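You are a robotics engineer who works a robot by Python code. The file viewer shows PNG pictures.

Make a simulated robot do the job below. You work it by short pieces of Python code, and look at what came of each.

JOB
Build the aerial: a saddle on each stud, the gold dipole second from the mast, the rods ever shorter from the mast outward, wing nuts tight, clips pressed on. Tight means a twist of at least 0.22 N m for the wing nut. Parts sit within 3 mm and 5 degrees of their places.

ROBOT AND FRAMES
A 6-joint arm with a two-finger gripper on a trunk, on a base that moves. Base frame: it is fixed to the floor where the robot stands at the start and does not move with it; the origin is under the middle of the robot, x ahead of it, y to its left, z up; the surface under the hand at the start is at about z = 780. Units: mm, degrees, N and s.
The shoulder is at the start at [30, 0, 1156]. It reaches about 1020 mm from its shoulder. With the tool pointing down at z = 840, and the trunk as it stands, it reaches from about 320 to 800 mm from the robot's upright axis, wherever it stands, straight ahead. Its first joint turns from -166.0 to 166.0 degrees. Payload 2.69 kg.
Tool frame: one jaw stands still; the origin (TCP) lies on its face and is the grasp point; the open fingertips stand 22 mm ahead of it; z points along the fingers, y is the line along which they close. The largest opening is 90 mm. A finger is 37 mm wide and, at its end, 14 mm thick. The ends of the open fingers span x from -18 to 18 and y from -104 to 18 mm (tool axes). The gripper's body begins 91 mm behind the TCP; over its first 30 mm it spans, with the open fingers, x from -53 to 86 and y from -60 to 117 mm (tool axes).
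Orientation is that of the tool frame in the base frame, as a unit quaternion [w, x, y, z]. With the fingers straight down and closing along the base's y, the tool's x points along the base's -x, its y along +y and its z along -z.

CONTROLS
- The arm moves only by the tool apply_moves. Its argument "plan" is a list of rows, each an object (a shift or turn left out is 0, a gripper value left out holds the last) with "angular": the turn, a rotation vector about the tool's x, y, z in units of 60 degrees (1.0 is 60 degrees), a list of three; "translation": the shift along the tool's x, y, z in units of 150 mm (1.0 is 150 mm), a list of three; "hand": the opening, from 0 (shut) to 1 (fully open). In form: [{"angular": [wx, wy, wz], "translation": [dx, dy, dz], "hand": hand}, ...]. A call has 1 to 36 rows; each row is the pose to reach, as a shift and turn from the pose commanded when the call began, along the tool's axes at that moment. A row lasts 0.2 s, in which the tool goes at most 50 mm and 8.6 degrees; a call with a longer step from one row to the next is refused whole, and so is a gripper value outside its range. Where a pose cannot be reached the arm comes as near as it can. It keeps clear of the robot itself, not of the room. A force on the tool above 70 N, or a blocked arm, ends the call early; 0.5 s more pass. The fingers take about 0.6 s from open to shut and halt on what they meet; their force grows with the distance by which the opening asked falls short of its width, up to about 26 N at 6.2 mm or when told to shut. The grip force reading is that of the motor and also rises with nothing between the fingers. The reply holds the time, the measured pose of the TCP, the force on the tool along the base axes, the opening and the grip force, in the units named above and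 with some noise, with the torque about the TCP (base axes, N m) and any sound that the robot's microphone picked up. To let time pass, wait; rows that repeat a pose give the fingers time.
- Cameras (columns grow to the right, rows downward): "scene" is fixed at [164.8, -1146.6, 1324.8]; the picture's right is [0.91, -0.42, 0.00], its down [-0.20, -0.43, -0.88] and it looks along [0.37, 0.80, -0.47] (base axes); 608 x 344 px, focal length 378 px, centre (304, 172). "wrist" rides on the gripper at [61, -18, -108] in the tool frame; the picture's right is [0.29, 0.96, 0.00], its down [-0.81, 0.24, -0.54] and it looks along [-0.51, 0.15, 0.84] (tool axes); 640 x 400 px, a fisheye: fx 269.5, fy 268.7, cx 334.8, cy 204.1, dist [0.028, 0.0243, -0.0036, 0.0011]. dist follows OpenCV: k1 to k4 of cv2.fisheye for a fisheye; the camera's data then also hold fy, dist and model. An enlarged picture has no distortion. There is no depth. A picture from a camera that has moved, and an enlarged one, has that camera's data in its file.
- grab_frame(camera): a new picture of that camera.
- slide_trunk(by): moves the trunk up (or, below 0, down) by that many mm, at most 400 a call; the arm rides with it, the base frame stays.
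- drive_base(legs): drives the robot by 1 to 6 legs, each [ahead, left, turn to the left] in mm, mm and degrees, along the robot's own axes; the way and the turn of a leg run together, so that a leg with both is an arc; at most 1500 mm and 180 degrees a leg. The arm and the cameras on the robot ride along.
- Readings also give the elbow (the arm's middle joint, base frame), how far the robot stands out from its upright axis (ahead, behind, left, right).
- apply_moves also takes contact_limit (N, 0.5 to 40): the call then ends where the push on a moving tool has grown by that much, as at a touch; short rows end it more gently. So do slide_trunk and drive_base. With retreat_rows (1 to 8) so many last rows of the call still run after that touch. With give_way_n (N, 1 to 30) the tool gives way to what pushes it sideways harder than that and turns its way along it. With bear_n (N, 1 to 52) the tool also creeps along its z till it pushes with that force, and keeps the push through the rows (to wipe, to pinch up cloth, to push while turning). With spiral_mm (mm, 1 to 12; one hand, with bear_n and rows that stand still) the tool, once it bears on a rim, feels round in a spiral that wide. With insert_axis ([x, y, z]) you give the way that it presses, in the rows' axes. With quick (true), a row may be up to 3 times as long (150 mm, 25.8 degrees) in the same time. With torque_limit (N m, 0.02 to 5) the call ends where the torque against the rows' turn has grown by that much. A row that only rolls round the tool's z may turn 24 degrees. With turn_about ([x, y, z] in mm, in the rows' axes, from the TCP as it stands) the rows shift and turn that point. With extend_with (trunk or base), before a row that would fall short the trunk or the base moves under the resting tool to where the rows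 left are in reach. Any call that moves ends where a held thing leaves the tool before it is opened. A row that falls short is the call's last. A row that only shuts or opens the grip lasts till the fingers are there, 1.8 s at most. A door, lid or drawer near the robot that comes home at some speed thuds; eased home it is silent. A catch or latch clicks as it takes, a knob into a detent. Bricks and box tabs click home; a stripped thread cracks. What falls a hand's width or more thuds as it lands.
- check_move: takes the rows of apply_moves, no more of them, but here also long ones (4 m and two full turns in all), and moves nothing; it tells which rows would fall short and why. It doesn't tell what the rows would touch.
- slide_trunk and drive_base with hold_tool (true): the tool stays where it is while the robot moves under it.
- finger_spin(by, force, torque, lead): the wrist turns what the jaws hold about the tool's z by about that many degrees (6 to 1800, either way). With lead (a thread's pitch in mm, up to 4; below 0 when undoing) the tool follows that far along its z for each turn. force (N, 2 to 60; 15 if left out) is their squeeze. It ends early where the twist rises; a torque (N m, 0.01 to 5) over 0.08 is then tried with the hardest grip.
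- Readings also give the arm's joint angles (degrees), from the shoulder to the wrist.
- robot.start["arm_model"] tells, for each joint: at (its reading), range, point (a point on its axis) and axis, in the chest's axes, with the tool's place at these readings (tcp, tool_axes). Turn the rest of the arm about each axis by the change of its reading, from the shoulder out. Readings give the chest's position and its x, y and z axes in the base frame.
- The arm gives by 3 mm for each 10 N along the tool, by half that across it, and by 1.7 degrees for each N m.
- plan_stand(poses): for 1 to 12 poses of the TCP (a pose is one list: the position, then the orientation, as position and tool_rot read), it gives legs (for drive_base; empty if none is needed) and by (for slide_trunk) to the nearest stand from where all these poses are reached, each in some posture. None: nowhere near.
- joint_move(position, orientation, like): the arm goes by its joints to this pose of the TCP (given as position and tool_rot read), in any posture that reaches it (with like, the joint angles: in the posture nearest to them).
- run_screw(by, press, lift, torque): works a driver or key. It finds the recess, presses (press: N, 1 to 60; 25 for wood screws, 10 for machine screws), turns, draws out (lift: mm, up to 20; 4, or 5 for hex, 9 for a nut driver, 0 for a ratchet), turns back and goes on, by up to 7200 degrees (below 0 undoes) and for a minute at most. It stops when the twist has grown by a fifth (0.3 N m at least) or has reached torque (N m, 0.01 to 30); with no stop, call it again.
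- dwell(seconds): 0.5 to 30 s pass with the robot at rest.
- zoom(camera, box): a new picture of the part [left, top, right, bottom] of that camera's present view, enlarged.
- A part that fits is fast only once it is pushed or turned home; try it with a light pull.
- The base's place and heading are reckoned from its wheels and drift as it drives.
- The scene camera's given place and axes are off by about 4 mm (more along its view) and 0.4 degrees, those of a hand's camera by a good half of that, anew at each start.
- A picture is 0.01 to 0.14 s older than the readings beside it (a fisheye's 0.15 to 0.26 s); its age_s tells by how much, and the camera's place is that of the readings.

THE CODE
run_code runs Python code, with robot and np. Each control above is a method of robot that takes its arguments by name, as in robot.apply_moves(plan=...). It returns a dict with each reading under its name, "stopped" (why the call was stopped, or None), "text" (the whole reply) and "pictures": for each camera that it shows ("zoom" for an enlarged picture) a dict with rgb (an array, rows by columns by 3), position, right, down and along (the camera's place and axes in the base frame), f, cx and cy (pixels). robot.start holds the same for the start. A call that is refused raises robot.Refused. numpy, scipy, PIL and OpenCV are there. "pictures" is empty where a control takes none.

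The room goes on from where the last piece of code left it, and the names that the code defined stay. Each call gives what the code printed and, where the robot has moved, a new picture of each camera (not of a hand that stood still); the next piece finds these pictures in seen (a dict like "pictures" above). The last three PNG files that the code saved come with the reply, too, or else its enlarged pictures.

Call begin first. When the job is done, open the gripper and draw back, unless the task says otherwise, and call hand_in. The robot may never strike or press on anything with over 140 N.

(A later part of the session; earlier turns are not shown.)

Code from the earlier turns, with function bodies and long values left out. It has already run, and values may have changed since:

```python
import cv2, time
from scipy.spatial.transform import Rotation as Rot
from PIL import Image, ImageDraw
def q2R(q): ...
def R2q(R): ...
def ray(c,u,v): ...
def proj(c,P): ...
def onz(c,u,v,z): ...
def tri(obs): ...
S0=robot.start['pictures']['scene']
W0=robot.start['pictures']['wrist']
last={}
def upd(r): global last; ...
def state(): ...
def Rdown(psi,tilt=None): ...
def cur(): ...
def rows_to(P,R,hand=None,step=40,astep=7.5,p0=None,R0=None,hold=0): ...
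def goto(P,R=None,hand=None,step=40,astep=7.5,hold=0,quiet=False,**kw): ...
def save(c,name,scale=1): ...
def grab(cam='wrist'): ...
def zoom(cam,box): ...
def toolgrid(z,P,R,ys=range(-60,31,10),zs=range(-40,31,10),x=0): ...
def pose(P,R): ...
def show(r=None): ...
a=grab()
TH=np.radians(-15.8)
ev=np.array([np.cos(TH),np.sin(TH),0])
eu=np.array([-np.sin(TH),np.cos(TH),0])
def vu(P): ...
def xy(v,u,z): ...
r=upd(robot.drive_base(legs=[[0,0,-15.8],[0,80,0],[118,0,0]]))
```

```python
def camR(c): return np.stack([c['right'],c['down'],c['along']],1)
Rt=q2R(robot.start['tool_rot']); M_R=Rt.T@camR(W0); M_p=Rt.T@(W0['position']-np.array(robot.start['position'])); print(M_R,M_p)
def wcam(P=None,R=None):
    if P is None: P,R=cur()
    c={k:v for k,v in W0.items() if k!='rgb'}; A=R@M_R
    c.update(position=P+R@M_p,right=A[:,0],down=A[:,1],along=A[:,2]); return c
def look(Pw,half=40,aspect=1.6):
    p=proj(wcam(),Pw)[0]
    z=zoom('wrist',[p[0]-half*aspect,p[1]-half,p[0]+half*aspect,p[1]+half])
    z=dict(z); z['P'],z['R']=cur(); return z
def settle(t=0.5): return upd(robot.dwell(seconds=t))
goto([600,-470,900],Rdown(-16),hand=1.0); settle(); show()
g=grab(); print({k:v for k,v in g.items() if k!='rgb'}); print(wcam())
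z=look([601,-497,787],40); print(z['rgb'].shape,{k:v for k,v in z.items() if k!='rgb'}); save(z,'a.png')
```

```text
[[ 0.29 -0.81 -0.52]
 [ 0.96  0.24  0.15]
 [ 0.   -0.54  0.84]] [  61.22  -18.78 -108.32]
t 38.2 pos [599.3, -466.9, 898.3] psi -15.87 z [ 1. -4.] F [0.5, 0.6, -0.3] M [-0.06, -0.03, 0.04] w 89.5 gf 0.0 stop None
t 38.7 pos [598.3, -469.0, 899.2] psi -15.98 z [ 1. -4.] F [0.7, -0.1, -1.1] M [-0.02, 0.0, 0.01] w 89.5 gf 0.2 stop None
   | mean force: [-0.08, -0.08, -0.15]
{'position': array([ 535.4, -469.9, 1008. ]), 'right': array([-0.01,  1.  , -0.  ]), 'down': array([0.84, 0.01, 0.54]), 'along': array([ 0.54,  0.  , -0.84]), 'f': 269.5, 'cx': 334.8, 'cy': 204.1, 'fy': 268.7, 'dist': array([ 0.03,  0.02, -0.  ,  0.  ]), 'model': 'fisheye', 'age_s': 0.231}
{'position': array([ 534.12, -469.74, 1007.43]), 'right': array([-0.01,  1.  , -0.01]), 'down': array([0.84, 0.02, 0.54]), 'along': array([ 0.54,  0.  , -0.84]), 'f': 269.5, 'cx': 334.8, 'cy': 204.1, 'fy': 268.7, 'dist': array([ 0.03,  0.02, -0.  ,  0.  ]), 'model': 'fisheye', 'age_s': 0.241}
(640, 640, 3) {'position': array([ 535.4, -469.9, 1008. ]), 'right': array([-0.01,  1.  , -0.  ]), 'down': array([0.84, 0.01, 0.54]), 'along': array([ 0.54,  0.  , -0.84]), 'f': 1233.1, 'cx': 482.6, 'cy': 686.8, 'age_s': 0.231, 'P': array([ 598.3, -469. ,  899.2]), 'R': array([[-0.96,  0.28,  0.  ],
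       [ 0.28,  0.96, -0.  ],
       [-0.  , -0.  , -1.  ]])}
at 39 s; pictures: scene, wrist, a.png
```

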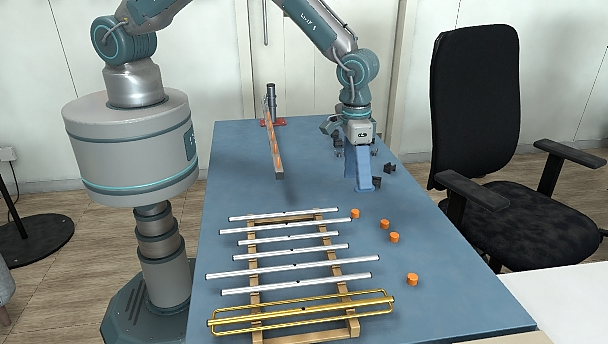

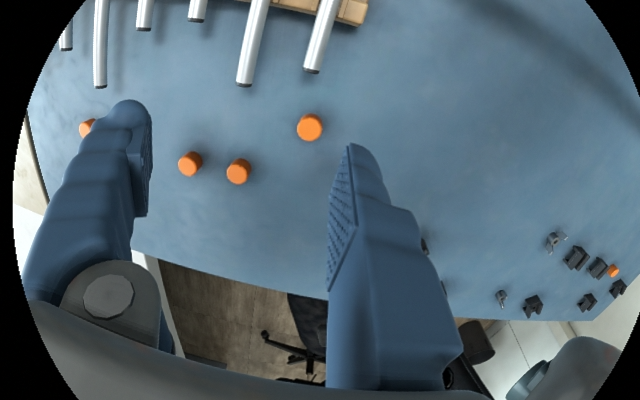

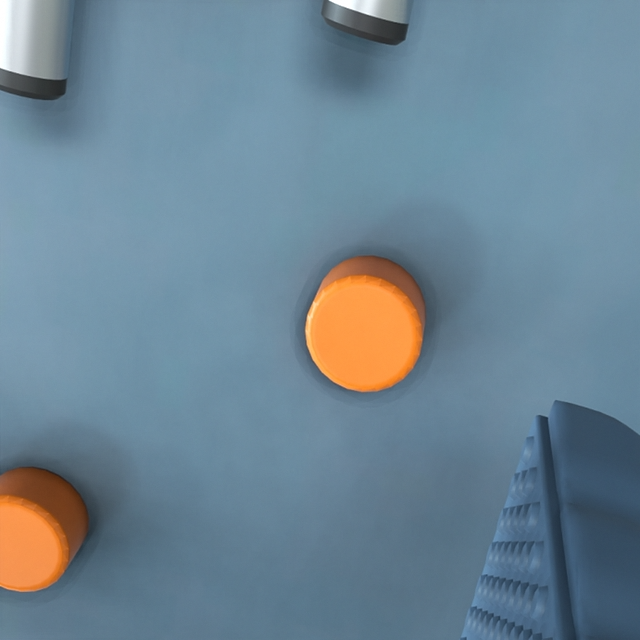

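```python
def orange_mask(rgb):
    f=rgb.astype(float); return ((f[...,0]-f[...,2])>25)&(f[...,0]>1.25*f[...,1])
def blob(z,near=None,mask=None):
    m=(orange_mask(z['rgb']) if mask is None else mask).astype(np.uint8)
    m=cv2.morphologyEx(m,cv2.MORPH_OPEN,np.ones((3,3)))
    n,lab,st,ce=cv2.connectedComponentsWithStats(m)
    if near is None: near=np.array(m.shape[::-1])/2
    ids=[i for i in range(1,n) if st[i,4]>300]
    if not ids: return None
    i=min(ids,key=lambda i:np.linalg.norm(ce[i]-near))
    cs,_=cv2.findContours((lab==i).astype(np.uint8),cv2.RETR_EXTERNAL,cv2.CHAIN_APPROX_NONE)
    h=cv2.convexHull(max(cs,key=len)); mo=cv2.moments(h)
    return np.array([mo['m10']/mo['m00'],mo['m01']/mo['m00']]),mo['m00'],h[:,0,:]
def Rtilt(psi,ax=0,ay=0): return Rdown(psi)@Rot.from_rotvec(np.radians([ax,ay,0])).as_matrix()
C=[np.array(p,float) for p in [(601,-490,787),(642,-555,787),(634,-605,787)]]
cal=[]
views=[(-16,0,0,[0,-25,110]),(-16,0,0,[-10,-30,190]),(-16,0,0,[-40,-45,130]),(30,0,0,[0,-30,120]),(75,0,0,[0,-30,120]),(100,0,0,[10,-30,160]),(30,0,-15,[10,-30,120]),(-16,15,0,[10,-30,130]),(-60,0,0,[0,-30,120]),(-110,0,0,[0,-30,120]),(-150,0,0,[0,-30,150]),(-100,-12,12,[0,-30,130]),(-40,0,20,[10,-30,150])]
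thumbs=[]
for psi,ax,ay,off in views:
    R=Rtilt(psi,ax,ay); P=C[0]-R@np.array(off,float)
    goto(P,R,quiet=True); settle(0.6)
    if 'out of reach' in last['text']: print('short')
    for k in range(2):
        p=proj(wcam(),C[k])[0]
        if not(60<p[0]<580 and 40<p[1]<330): continue
        z=look(C[k],40,1.0); b=blob(z)
        if b is not None:
            cal.append(dict(z=z,k=k,uv=b[0],area=b[1],hull=b[2]))
            t=z['rgb'].copy(); cv2.polylines(t,[b[2]],True,(0,255,0),2); thumbs.append(cv2.resize(t,(200,200)))
    print(psi,np.round(z['R'].T@(z['position']-z['P']),2),np.round(np.degrees(Rot.from_matrix(M_R.T@z['R'].T@camR(z)).as_rotvec()),2))
while len(thumbs)%7: thumbs.append(np.zeros((200,200,3),np.uint8))
Image.fromarray(np.vstack([np.hstack(thumbs[i:i+7]) for i in range(0,len(thumbs),7)])).save('a.png')
```

```text
-16 [  58.33  -19.26 -108.2 ] [ 0.09 -0.    0.22]
-16 [  61.93  -17.59 -107.39] [0.11 0.09 0.18]
-16 [  58.54  -18.18 -109.3 ] [0.07 0.09 0.24]
30 [  60.85  -17.67 -108.54] [0.11 0.03 0.2 ]
75 [  59.87  -18.06 -108.  ] [0.1  0.06 0.04]
100 [  60.7   -19.75 -107.56] [0.1  0.12 0.02]
30 [  59.94  -17.32 -107.53] [0.07 0.1  0.04]
-16 [  59.53  -18.01 -107.9 ] [0.16 0.23 0.01]
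-60 [  59.76  -19.95 -108.33] [ 0.14  0.1  -0.02]
-110 [  59.14  -18.92 -107.22] [0.21 0.24 0.09]
-150 [  61.3   -17.9  -109.54] [0.23 0.31 0.15]
-100 [  60.35  -18.48 -109.12] [0.31 0.32 0.  ]
-40 [  59.52  -16.71 -107.51] [0.22 0.05 0.02]
at 67 s; pictures: scene, wrist, a.png
```

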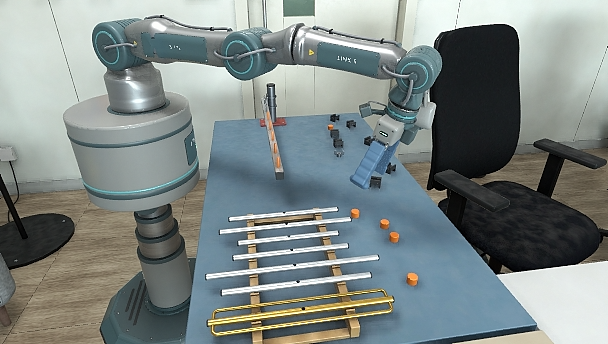

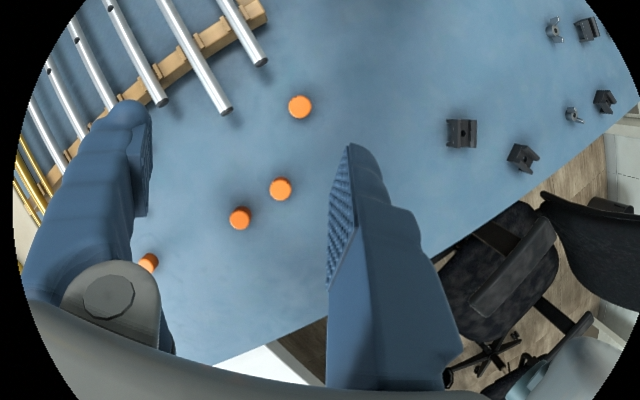

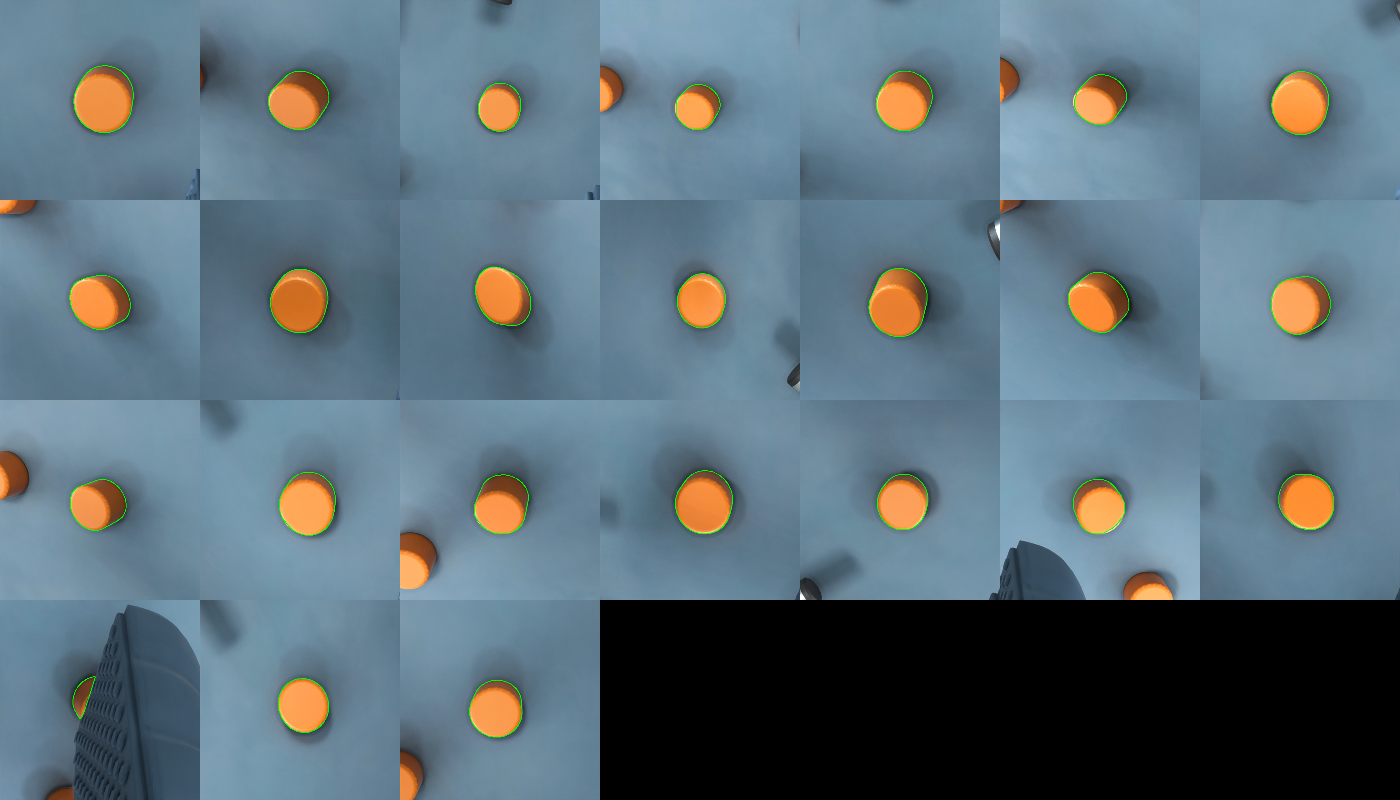

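```python
from scipy.optimize import least_squares
good=[c for i,c in enumerate(cal) if i!=21]
dirs=np.array([[np.cos(t),np.sin(t)] for t in np.linspace(0,2*np.pi,16,endpoint=False)])
tt=np.linspace(0,2*np.pi,90,endpoint=False); circ=np.stack([np.cos(tt),np.sin(tt),0*tt],1)
def cylpts(c,r,h,bev=0.8):
    return np.vstack([c+circ*r+[0,0,-h/2],c+circ*r+[0,0,h/2-bev],c+circ*(r-bev)+[0,0,h/2]])
def corr(z,x,mode=0):
    c={k:v for k,v in z.items()}
    if mode==0: A=camR(z); p=np.array(z['position'])
    elif mode==1: A=z['R']@M_R; p=z['P']+z['R']@M_p
    else: A=camR(z); p=z['P']+A@M_R.T@M_p
    p=p+A@x[:3]; A=A@Rot.from_rotvec(np.radians(x[3:6])).as_matrix()
    c.update(position=p,right=A[:,0],down=A[:,1],along=A[:,2]); return c
def res(x,mode):
    out=[]
    for o in good:
        c=corr(o['z'],x,mode); Pc=x[6+3*o['k']:9+3*o['k']]
        uv=proj(c,cylpts(Pc,x[12],x[13])); s=(uv@dirs.T).max(0); so=((o['hull']+0.5)@dirs.T).max(0)+0.5
        out.append((s-so)*((Pc-c['position'])@c['along'])/c['f'])
    return np.concatenate(out)
for mode in (0,1,2):
    s=least_squares(res,np.r_[np.zeros(6),C[0],C[1],11,16],args=(mode,))
    print(mode,s.x,'rms',np.sqrt(np.mean(s.fun**2)))
    print(np.sqrt((s.fun.reshape(-1,16)**2).mean(1)))
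```

```text
0 [   0.96   -1.02    2.31   -0.43   -0.49    0.29  602.29 -490.23  787.11  642.55 -558.32  787.37   10.1    13.98] rms 0.6120887022857043
[0.61 0.77 0.43 0.41 0.3  0.42 0.73 0.71 0.29 0.35 0.68 0.51 0.91 0.3  0.47 0.6  0.51 0.68 0.47 0.57 0.93 0.8  0.88]
1 [  -0.79    7.16   -5.46    0.53    0.15    1.02  602.   -490.36  787.25  643.64 -561.29  786.5    10.53   14.78] rms 0.5947167624584762
[1.   0.84 0.4  0.34 0.43 0.45 0.35 0.31 0.33 0.46 0.97 0.47 0.42 0.15 0.38 1.05 0.96 0.35 0.33 0.71 0.38 0.47 0.77]
2 [   0.35    7.18   -6.14    0.4    -0.08    0.75  602.11 -490.32  787.56  643.99 -561.45  786.77   10.55   14.82] rms 0.572814683368743
[1.01 0.85 0.45 0.25 0.36 0.44 0.34 0.21 0.4  0.45 0.86 0.47 0.5  0.15 0.22 0.91 0.93 0.24 0.17 0.47 0.52 0.66 0.85]
at 67 s; pictures: none, as the robot has not moved
```

```python
C1=np.array([602.2,-490.3,787.2])
R=Rdown(-16); P0=C1-R@np.array([0,-25,70.])
goto(P0,R,quiet=True); settle(0.6)
rec=[]
def sample(tag):
    z=look(C1,30,1.0); b=blob(z)
    e0=onz(corr(z,np.zeros(6),0),*b[0],787.2); e1=onz(corr(z,np.zeros(6),1),*b[0],787.2); e2=onz(corr(z,np.zeros(6),2),*b[0],787.2)
    print(tag,'P',z['P'],'cam',z['position'],'| est cam',e0[:2],'est read',e1[:2],e2[:2]); rec.append((e0,e1,e2))
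sample('a'); settle(0.5); sample('b'); settle(2); sample('c')
for d in [(5,0,0),(5,0,0),(-5,0,0),(-5,0,0),(0,5,0),(0,-5,0),(0,0,5),(0,0,-5),(0,0,0),(0,0,0),(20,0,0),(-20,0,0)]:
    upd(robot.apply_moves(plan=[{'translation':[x/150 for x in d]}])); settle(0.5); sample(str(d))
print(np.array(rec).std(0))
```

```text
a P [ 607.9 -463.8  857.3] cam [ 545.3 -464.4  965.5] | est cam [ 600.14 -490.62] est read [ 600.25 -491.41] [ 600.04 -491.33]
b P [ 606.7 -462.8  855.9] cam [ 544.6 -464.1  963.7] | est cam [ 600.13 -490.63] est read [ 598.95 -490.75] [ 598.74 -490.47]
c P [ 606.8 -462.9  855.9] cam [ 544.6 -464.1  963.7] | est cam [ 599.98 -490.54] est read [ 598.88 -490.74] [ 598.68 -490.46]
(5, 0, 0) P [ 601.6 -462.   856.8] cam [ 540.6 -462.2  964.8] | est cam [ 601.46 -490.41] est read [ 599.04 -491.69] [ 598.86 -491.38]
(5, 0, 0) P [ 596.9 -460.5  855.9] cam [ 534.9 -460.7  965.3] | est cam [ 600.94 -491.02] est read [ 599.12 -491.9 ] [ 598.95 -491.7 ]
(-5, 0, 0) P [ 601.7 -461.6  856.1] cam [ 539.2 -462.6  965.8] | est cam [ 600.09 -490.73] est read [ 598.9  -491.07] [ 598.58 -490.67]
(-5, 0, 0) P [ 607.  -461.6  855.1] cam [ 544.8 -463.4  963.4] | est cam [ 600.   -490.64] est read [ 598.6 -490.1] [ 598.44 -489.84]
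(0, 5, 0) P [ 608.9 -457.2  856.1] cam [ 546.8 -457.6  964.3] | est cam [ 600.28 -490.13] est read [ 599.25 -491.05] [ 598.92 -490.76]
(0, -5, 0) P [ 607.9 -461.   856.5] cam [ 544.6 -462.   965.1] | est cam [ 600.65 -489.99] est read [ 600.17 -490.43] [ 600.04 -490.08]
(0, 0, 5) P [ 606.3 -461.2  851.4] cam [ 543.8 -462.6  960.2] | est cam [ 599.83 -490.99] est read [ 598.75 -490.41] [ 598.52 -490.26]
(0, 0, -5) P [ 605.8 -462.3  856.3] cam [ 543.6 -462.   965.1] | est cam [ 600.62 -489.81] est read [ 598.86 -491.5 ] [ 598.77 -491.15]
(0, 0, 0) P [ 605.7 -462.3  856.2] cam [ 543.6 -462.   965.1] | est cam [ 600.64 -489.81] est read [ 598.75 -491.49] [ 598.66 -491.14]
(0, 0, 0) P [ 605.7 -462.3  856.2] cam [ 543.6 -462.   965.1] | est cam [ 600.63 -489.82] est read [ 598.74 -491.49] [ 598.65 -491.14]
(20, 0, 0) P [ 587.  -456.   855.8] cam [ 524.1 -457.7  965.2] | est cam [ 600.34 -491.14] est read [ 599.47 -490.6 ] [ 599.18 -490.3 ]
(-20, 0, 0) P [ 606.2 -460.9  856.8] cam [ 543.9 -461.9  964.4] | est cam [ 600.3  -489.82] est read [ 599.77 -490.44] [ 599.43 -490.12]
[[0.41 0.46 0.  ]
 [0.5  0.54 0.  ]
 [0.49 0.54 0.  ]]
at 85 s; pictures: scene, wrist, 152_zoom.png, 155_zoom.png, 158_zoom.png
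```

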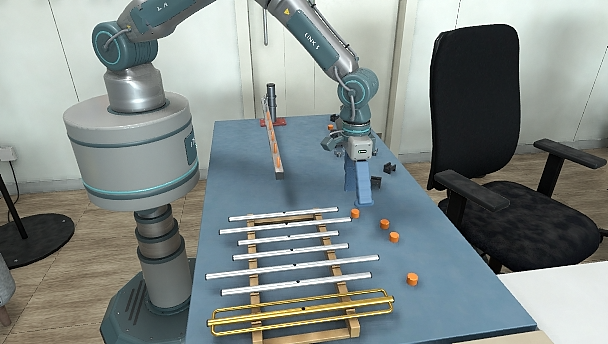

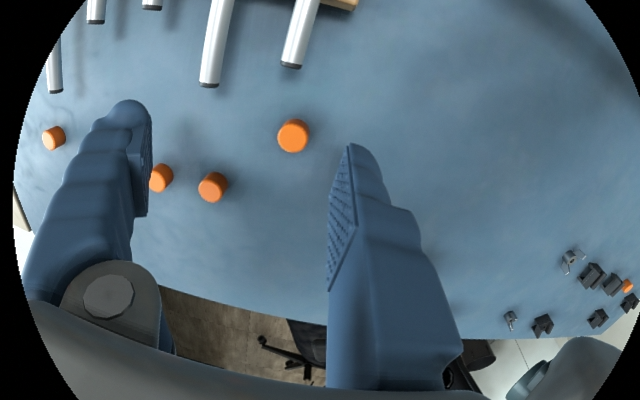

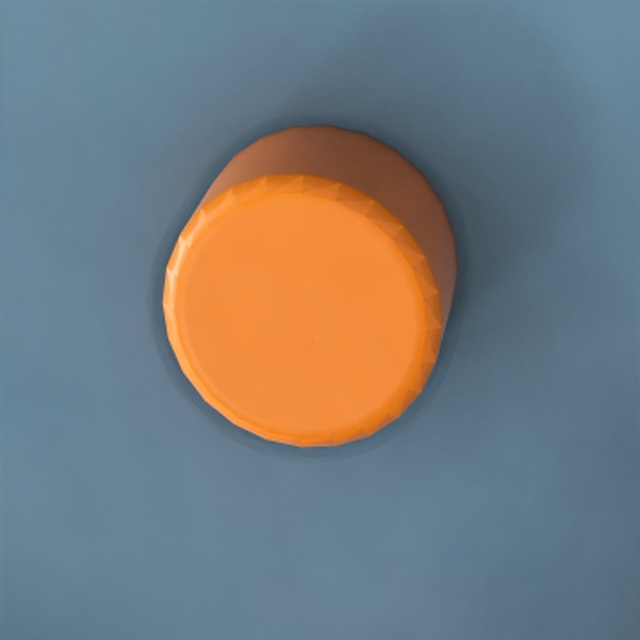

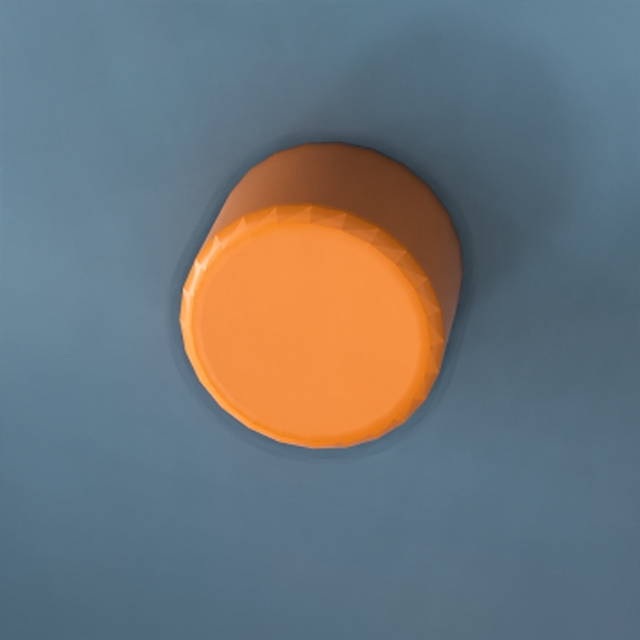

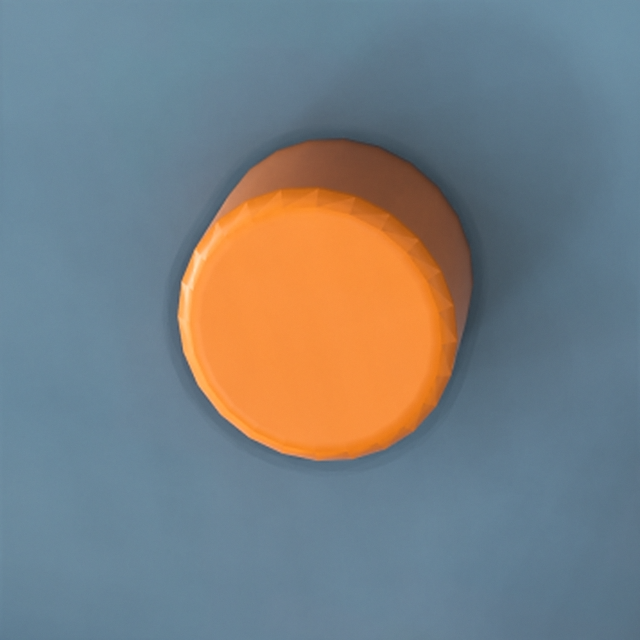

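```python
Ms=[c['z']['R'].T@camR(c['z']) for c in cal]; M_R=Rot.from_matrix(np.array(Ms)).mean().as_matrix()
M_p=np.mean([c['z']['R'].T@(c['z']['position']-c['z']['P']) for c in cal],0); print(M_R.round(4).tolist(),M_p)
def toolavg(z):
    A=camR(z); U,_,Vt=np.linalg.svd(A); A=U@Vt
    R1=A@M_R.T; P1=np.array(z['position'])-R1@M_p
    R=Rot.from_matrix(np.array([R1,z['R']])).mean().as_matrix()
    return (P1+z['P'])/2,R
def corr(z,x,mode=3):
    c=dict(z); P,R=toolavg(z); A=R@M_R; p=P+R@M_p
    p=p+A@x[:3]; A=A@Rot.from_rotvec(np.radians(x[3:6])).as_matrix()
    c.update(position=p,right=A[:,0],down=A[:,1],along=A[:,2],Pt=P,Rt=R); return c
def res2(x): return np.r_[res(x,3)/0.5/np.sqrt(8),x[:3]/2.0,x[3:6]/0.25]
s=least_squares(res2,np.r_[np.zeros(6),C[0],C[1],11,16]); print(s.x, np.sqrt(np.mean(res(s.x,3)**2)))
print(np.sqrt(np.diag(np.linalg.inv(s.jac.T@s.jac))))
XC=s.x[:6].copy()
goto([700,-380,900],Rdown(-16),quiet=True)
goto([735,-355,850],Rdown(-16),quiet=True); settle(); show()
z=look([735,-385,795],35,1.0); save(z,'a.png')
goto([780,-355,850],Rdown(-16),quiet=True); settle(); show()
z=look([735,-385,795],35,1.0); save(z,'b.png')
z=look([822,-330,795],35,1.0); save(z,'c.png')
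```

```text
[[0.2885, -0.8088, -0.5124], [0.9575, 0.2433, 0.155], [-0.0007, -0.5353, 0.8446]] [  59.99  -18.21 -108.23]
[  -0.16    1.56   -0.75   -0.05   -0.06    0.14  602.16 -490.25  786.95  643.49 -559.07  786.8    10.26   14.29] 0.3999708752151846
[0.74 0.88 1.37 0.16 0.17 0.21 0.16 0.15 0.8  0.43 0.49 0.82 0.14 0.93]
t 87.5 pos [735.6, -359.1, 849.3] psi -15.99 z [-1.  6.] F [-0.6, -0.5, -0.3] M [-0.02, 0.06, -0.01] w 89.5 gf 0.1 stop None
   | mean force: [0.02, -0.24, -0.17]
t 88.8 pos [780.8, -353.5, 851.1] psi -16.10 z [-1. -4.] F [-0.6, 0.2, -0.5] M [0.0, 0.02, 0.01] w 89.5 gf 0.0 stop None
   | mean force: [-0.4, -0.32, 0.43]
at 89 s; pictures: scene, wrist, a.png, b.png, c.png
```

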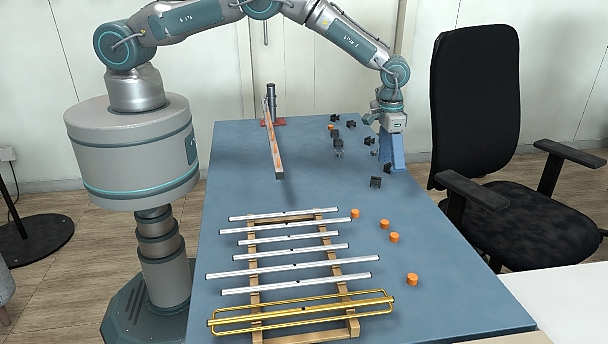

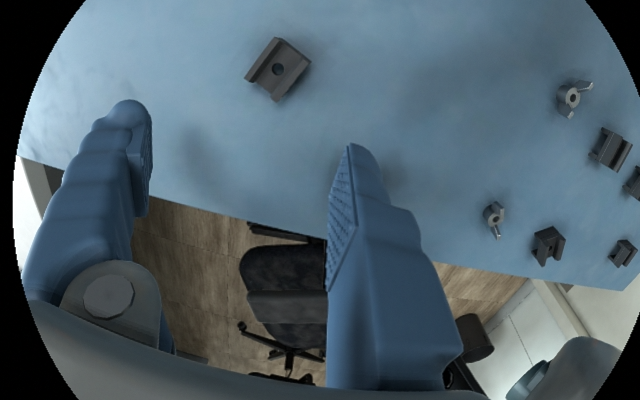

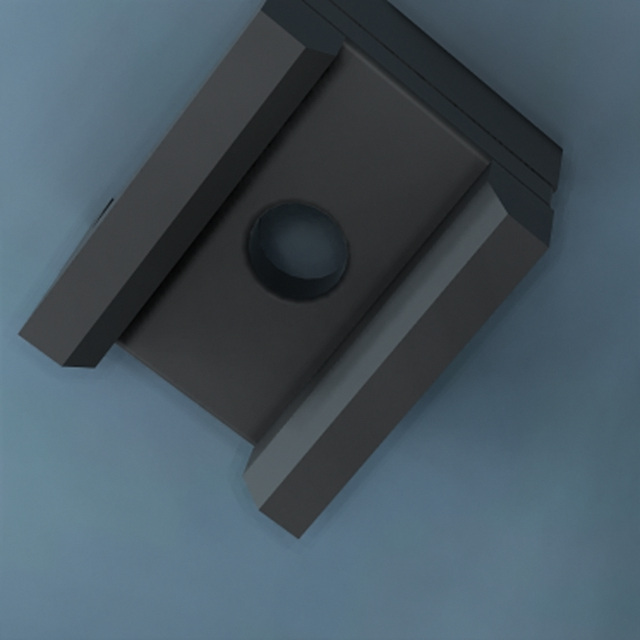

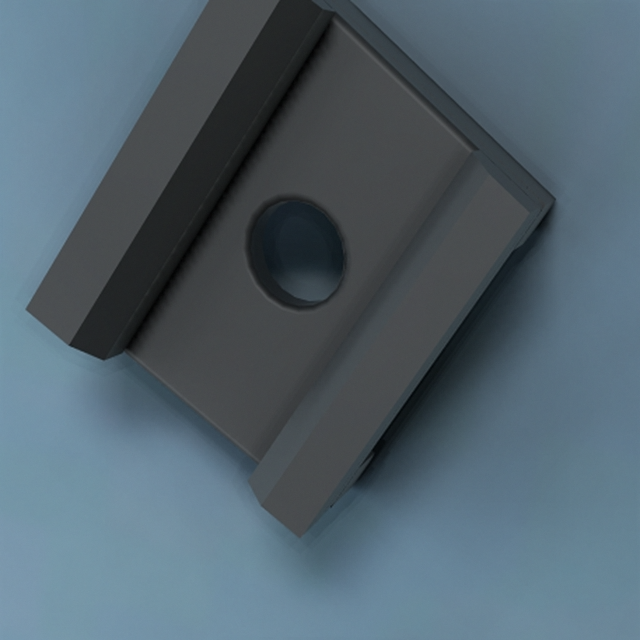

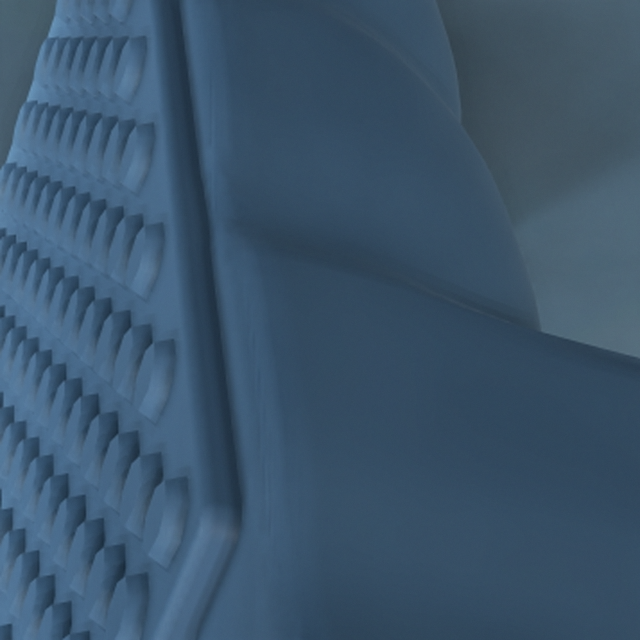

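```python
def L(Pw,half=40):
    return corr(look(Pw,half,1.0),XC)
V={}
SA=np.array([733,-385,795.])
V[1]=L(SA,45); save(V[1],'a.png',1.5)
goto([690,-340,845],Rdown(-16),quiet=True); settle(); V[2]=L(SA,45); save(V[2],'b.png',1.5)
R=Rtilt(40,0,15); goto(SA+[0,0,60]-R@np.array([-20,-25,0]),R,quiet=True); settle(); show(); V[3]=L(SA,45); save(V[3],'c.png',1.5)
```

```text
t 92.8 pos [701.2, -379.1, 860.7] psi 39.97 z [-193. -161.] F [0.5, -0.4, -0.1] M [0.0, 0.02, -0.01] w 89.5 gf 0.0 stop None
   | mean force: [0.49, -0.15, 0.36]
at 93 s; pictures: scene, wrist, a.png, b.png, c.png
```

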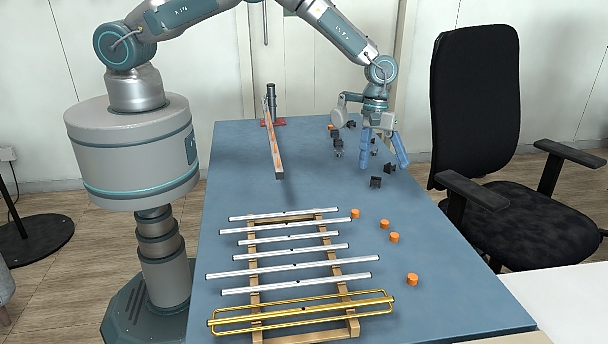

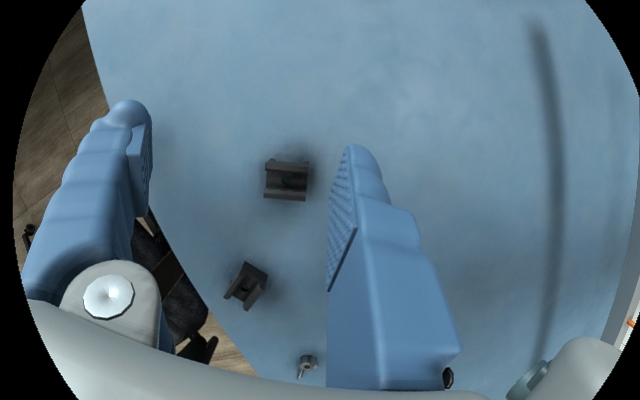

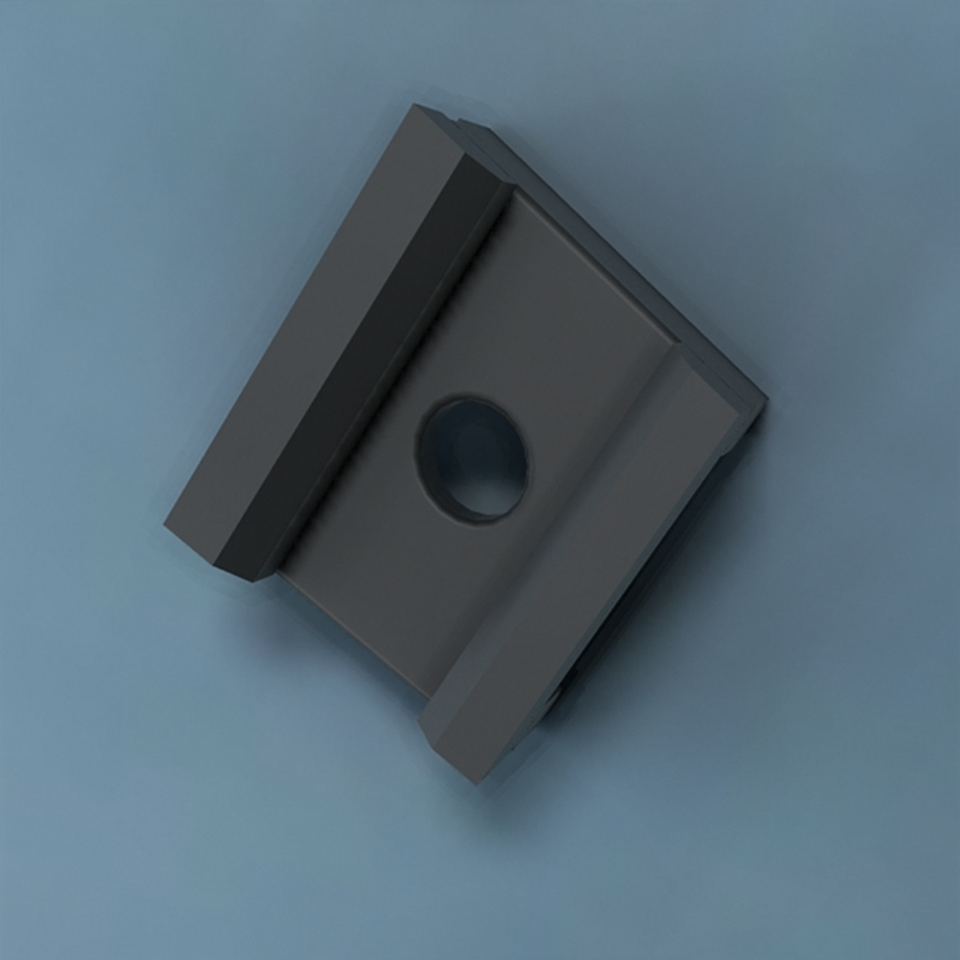

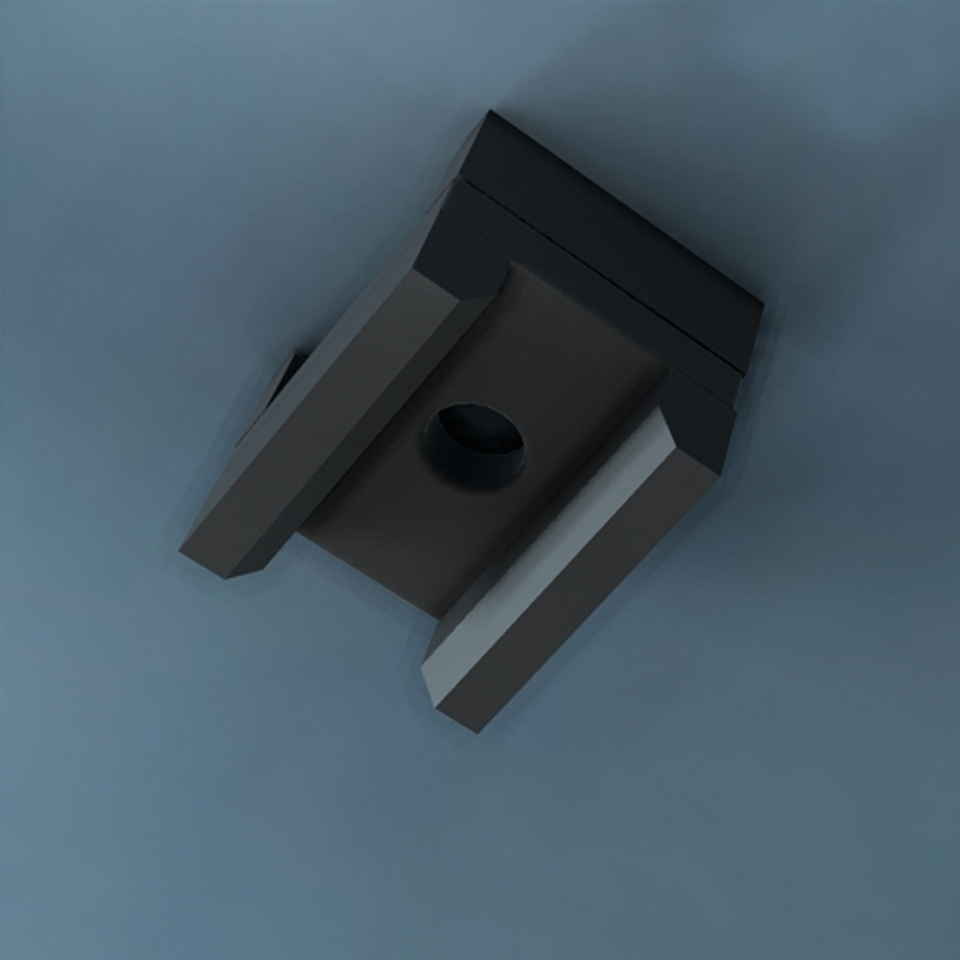

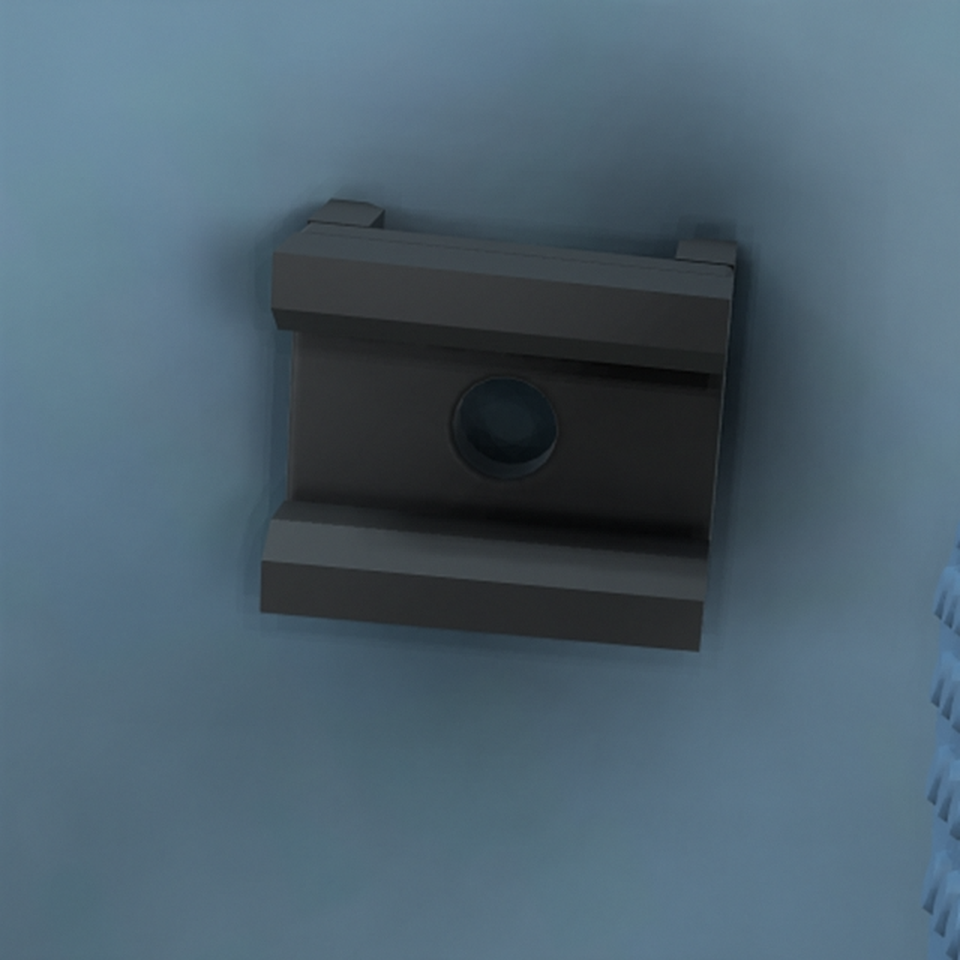

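```python
obs={1:[('-a,-b,H',415,103),('a,-b,H',164,524),('-a,b,H',739,414),('a,b,H',478,785),('-a,-b2,H',465,154),('a,-b2,H',215,566),('a,b2,H',432,750),('-a,-b3,H2',503,182),('a,-b3,H2',254,582),('a,b3,H2',417,721),('-a,-b3,H3',516,187),('a,-b3,H3',277,571),('-a,b3,H3',680,343),('-a,b,0',768,399),('-a,-b,0',490,128)],
2:[('-a,-b,H',413,267),('a,-b,H',179,550),('-a,b,H',721,475),('a,b,H',478,734),('-a,-b2,H',461,299),('a,-b2,H',226,579),('-a,b2,H',677,446),('a,b2,H',435,707),('-a,-b3,H2',496,294),('-a,b3,H2',659,405),('a,b3,H2',420,667),('-a,-b3,H3',511,262),('-a,b3,H3',668,369),('-a,-b,0',490,110),('-a,b,0',765,304),('-a,-b,H4',459,177),('-a,b,H4',744,376)],
3:[('a,-b,H',274,253),('-a,-b,H',730,298),('a,b,H',261,611),('-a,b,H',699,651),('a,-b,0',330,200),('a1,-b,0',365,203),('a2,-b,H4',380,227),('-a2,-b,H4',677,259),('-a,-b,0',736,243),('a,b2,H',264,561),('-a,b2,H',704,599)]}
names=['a','b','b2','b3','H','H2','H3','H4','a1','a2']
def f(x):
    d=dict(zip(names,x[4:14])); Rz=Rot.from_euler('z',x[3],degrees=True).as_matrix(); out=[]
    for k in obs:
        off=x[14+3*(k-1):17+3*(k-1)]
        for e,u,v in obs[k]:
            Pw=x[:3]+Rz@np.array(eval(e,{},d))+off
            out+=list((proj(V[k],Pw)[0]-np.array([u,v])/1.5))
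    return np.r_[out,x[14:]/0.5]
s=least_squares(f,np.r_[733,-385,780,-36,16,13,10,7,22,19,14,9,13,11,np.zeros(9)])
print(s.x[:4],dict(zip(names,s.x[4:14].round(2))),s.x[14:],np.sqrt(np.mean(s.fun**2)))
print('hole',np.linalg.norm(onz(V[3],451/1.5,425/1.5,s.x[2]+s.x[10])-onz(V[3],560/1.5,432/1.5,s.x[2]+s.x[10])))
goto([700,-380,960],Rdown(-16),quiet=True)
goto([500,-310,960],Rdown(-16),quiet=True); settle(); show()
V[4]=L([463,-350,882],60); save(V[4],'a.png',1.5)
goto([440,-300,950],Rdown(-16),quiet=True); settle(); show()
V[5]=L([463,-350,882],60); save(V[5],'b.png',1.5)
```

```text
[ 730.33 -387.47  784.04  -40.6 ] {'a': np.float64(14.51), 'b': np.float64(12.0), 'b2': np.float64(8.42), 'b3': np.float64(6.41), 'H': np.float64(22.74), 'H2': np.float64(19.81), 'H3': np.float64(15.14), 'H4': np.float64(9.96), 'a1': np.float64(12.17), 'a2': np.float64(10.11)} [-0.7  -0.22 -0.05  0.02  0.55  0.18  0.68 -0.33 -0.14] 0.9214345067531037
hole 7.346994810327724
t 96.9 pos [497.7, -307.2, 957.3] psi -15.74 z [-1. -4.] F [-0.6, 0.3, 0.1] M [0.02, 0.01, -0.04] w 89.5 gf 0.0 stop None
   | mean force: [0.01, -0.09, 0.08]
t 98.2 pos [440.7, -300.8, 949.4] psi -16.44 z [-2. -2.] F [0.0, -0.1, 0.7] M [0.01, 0.01, 0.01] w 89.5 gf 0.1 stop None
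   | mean force: [0.52, 0.53, -0.12]
at 98 s; pictures: scene, wrist, a.png, b.png
```

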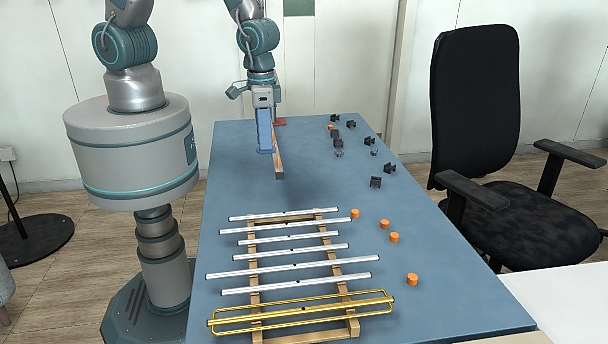

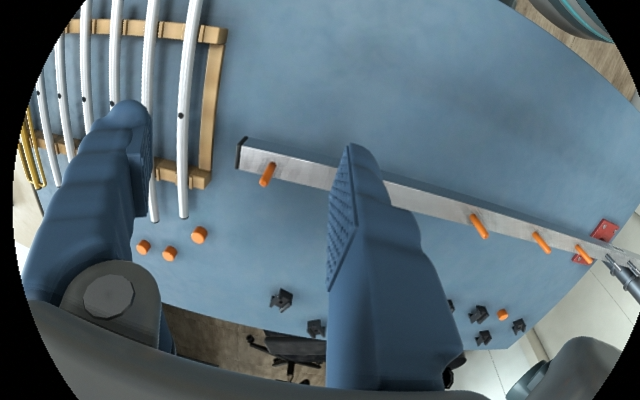

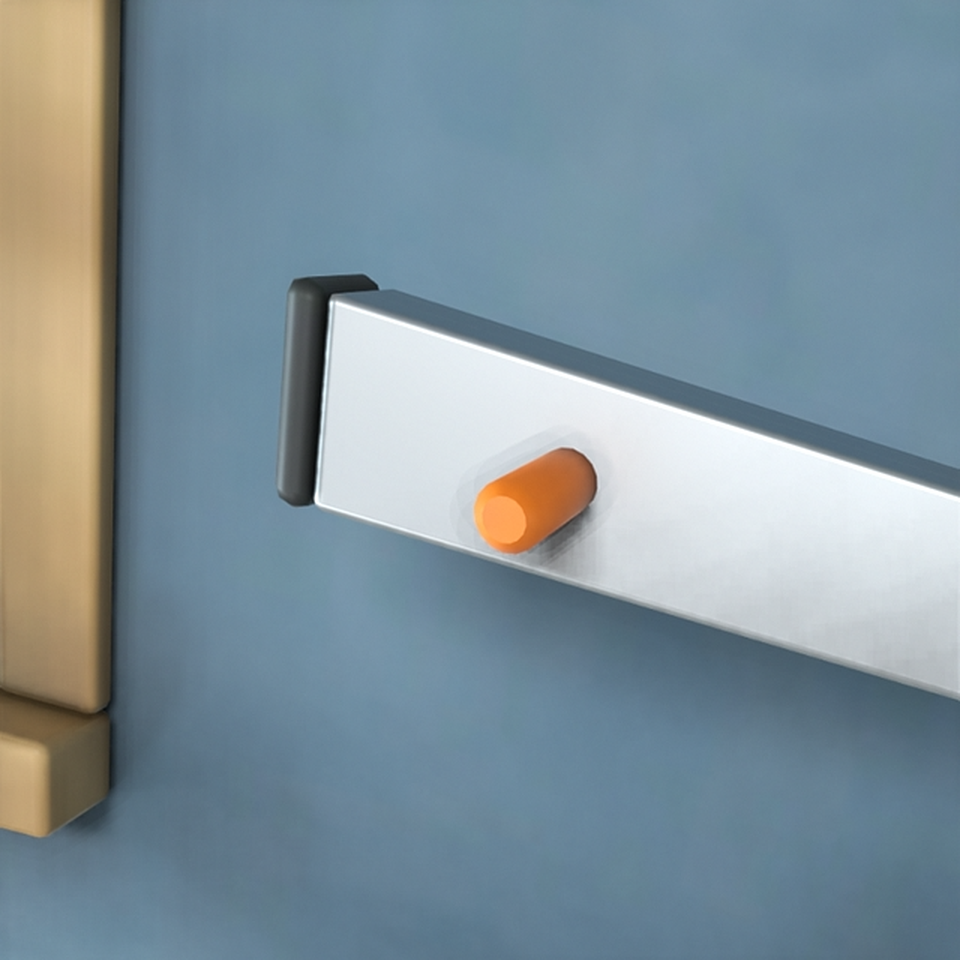

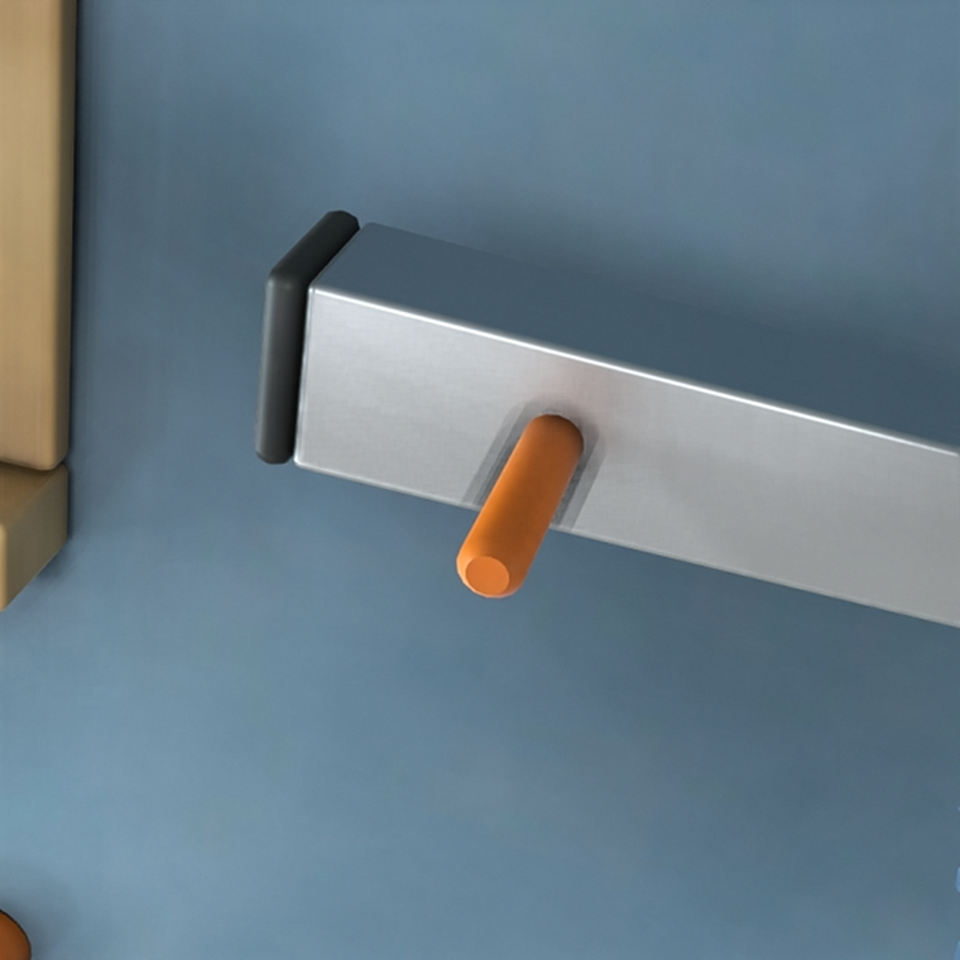

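```python
for n,a_,b_ in [('tip',(504,519),(487,575)),('base',(566,479),(553,441)),('nt',(331,296),(313,287)),('ft',(315,503),(294,465)),('nb',(390,289),(368,222))]:
    P,rr=tri([(V[4],a_[0]/1.5,a_[1]/1.5),(V[5],b_[0]/1.5,b_[1]/1.5)]); print(n,P,vu(P),rr)
goto([620,-330,950],Rdown(-16),quiet=True)
goto([640,-330,815],Rdown(-16),hand=0.4,quiet=True); settle(); show()
r=upd(robot.apply_moves(plan=[{'translation':[0,0,i*1.0/150]} for i in range(1,22)],contact_limit=3)); show()
settle(); show(); g=grab(); print(g['position'])
goto(cur()[0]+[0,0,20],quiet=False)
```

```text
tip [ 457.29 -346.28  912.27] [ 534.3  -208.69  912.27] [0.07 0.07]
base [ 457.38 -346.4   883.81] [ 534.42 -208.78  883.81] [0.01 0.01]
nt [ 441.73 -367.23  883.78] [ 525.03 -233.08  883.78] [0.06 0.06]
ft [ 459.88 -372.25  884.25] [ 543.86 -232.97  884.25] [0.1 0.1]
nb [ 441.56 -367.17  864.77] [ 524.85 -233.07  864.77] [0.15 0.15]
t 101.3 pos [642.0, -332.4, 816.8] psi -15.98 z [ 6. -3.] F [0.4, 0.1, 0.3] M [-0.02, 0.0, 0.02] w 36.6 gf 0.1 stop None
   | mean force: [-0.39, 0.1, 0.35]
t 105.2 pos [641.3, -332.3, 802.6] psi -15.87 z [ 3. -5.] F [-0.1, -1.5, 1.5] M [-0.03, 0.04, -0.03] w 36.6 gf 0.1 stop stopped in row 17: the force on the tool changed by as much as was asked; the commanded pose now lies on the row's line, as far along as the tool got
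   | stopped in row 17: the force on the tool changed by as much as was asked; the commanded pose now lies on the row's line, as far along as the tool got
t 105.7 pos [641.3, -332.2, 802.6] psi -15.87 z [ 3. -5.] F [-1.0, -1.1, 1.5] M [0.0, 0.04, 0.01] w 36.6 gf 0.0 stop None
   | mean force: [-0.66, -0.95, 1.8]
[ 578.1 -331.9  910.7]
t 106.3 pos [639.4, -332.7, 821.8] psi -15.87 z [ 6. -3.] F [-0.3, 0.9, 0.4] M [0.02, -0.02, 0.03] w 36.6 gf 0.1 stop None
at 106 s; pictures: scene, wrist
```

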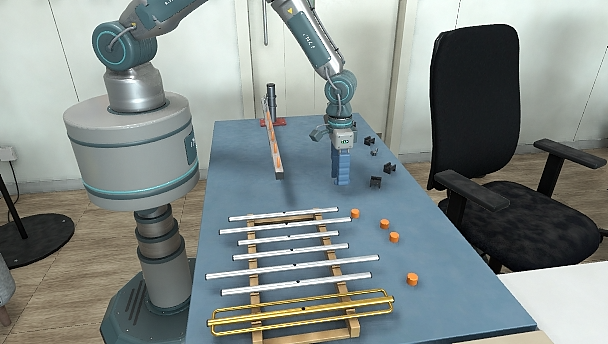

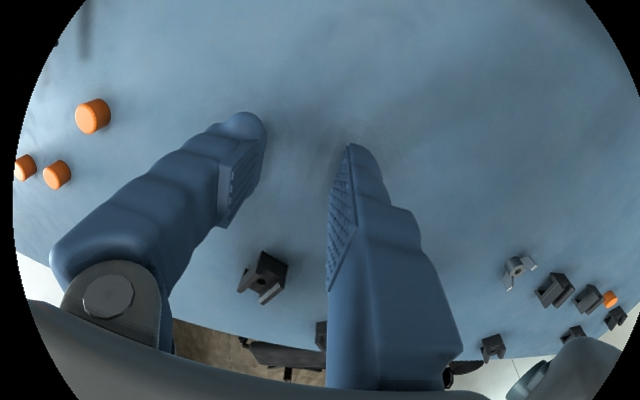

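```python
goto(xy(680,-150,1040),Rdown(-16),hand=1.0,quiet=True)
goto(xy(560,330,1060),Rdown(-16),quiet=True); settle(); show()
V[6]=L(xy(545,310,900),75); save(V[6],'a.png',1.5)
goto(xy(500,380,1040),Rdown(-16),quiet=True); settle(); show()
V[7]=L(xy(545,310,900),75); save(V[7],'b.png',1.5)
goto(xy(520,230,1040),Rdown(60),quiet=True); settle(); show()
V[8]=L(xy(545,310,900),75); save(V[8],'c.png',1.5)
```

```text
t 112.0 pos [629.0, 166.3, 1059.6] psi -15.98 z [-4. -1.] F [0.6, -0.4, 0.2] M [0.02, 0.03, 0.02] w 89.5 gf 0.0 stop None
   | mean force: [0.25, 0.11, -0.22]
t 113.4 pos [584.5, 229.1, 1039.6] psi -15.98 z [ 4. -1.] F [0.1, 0.5, -0.2] M [-0.02, 0.01, 0.01] w 89.5 gf 0.0 stop None
   | mean force: [0.09, -0.07, -0.11]
t 116.6 pos [563.3, 78.1, 1040.6] psi 60.00 z [-7. -4.] F [0.4, 0.7, 0.5] M [0.0, 0.02, 0.02] w 89.5 gf 0.0 stop None
   | mean force: [0.03, 0.15, -0.14]
at 117 s; pictures: scene, wrist, a.png, b.png, c.png
```

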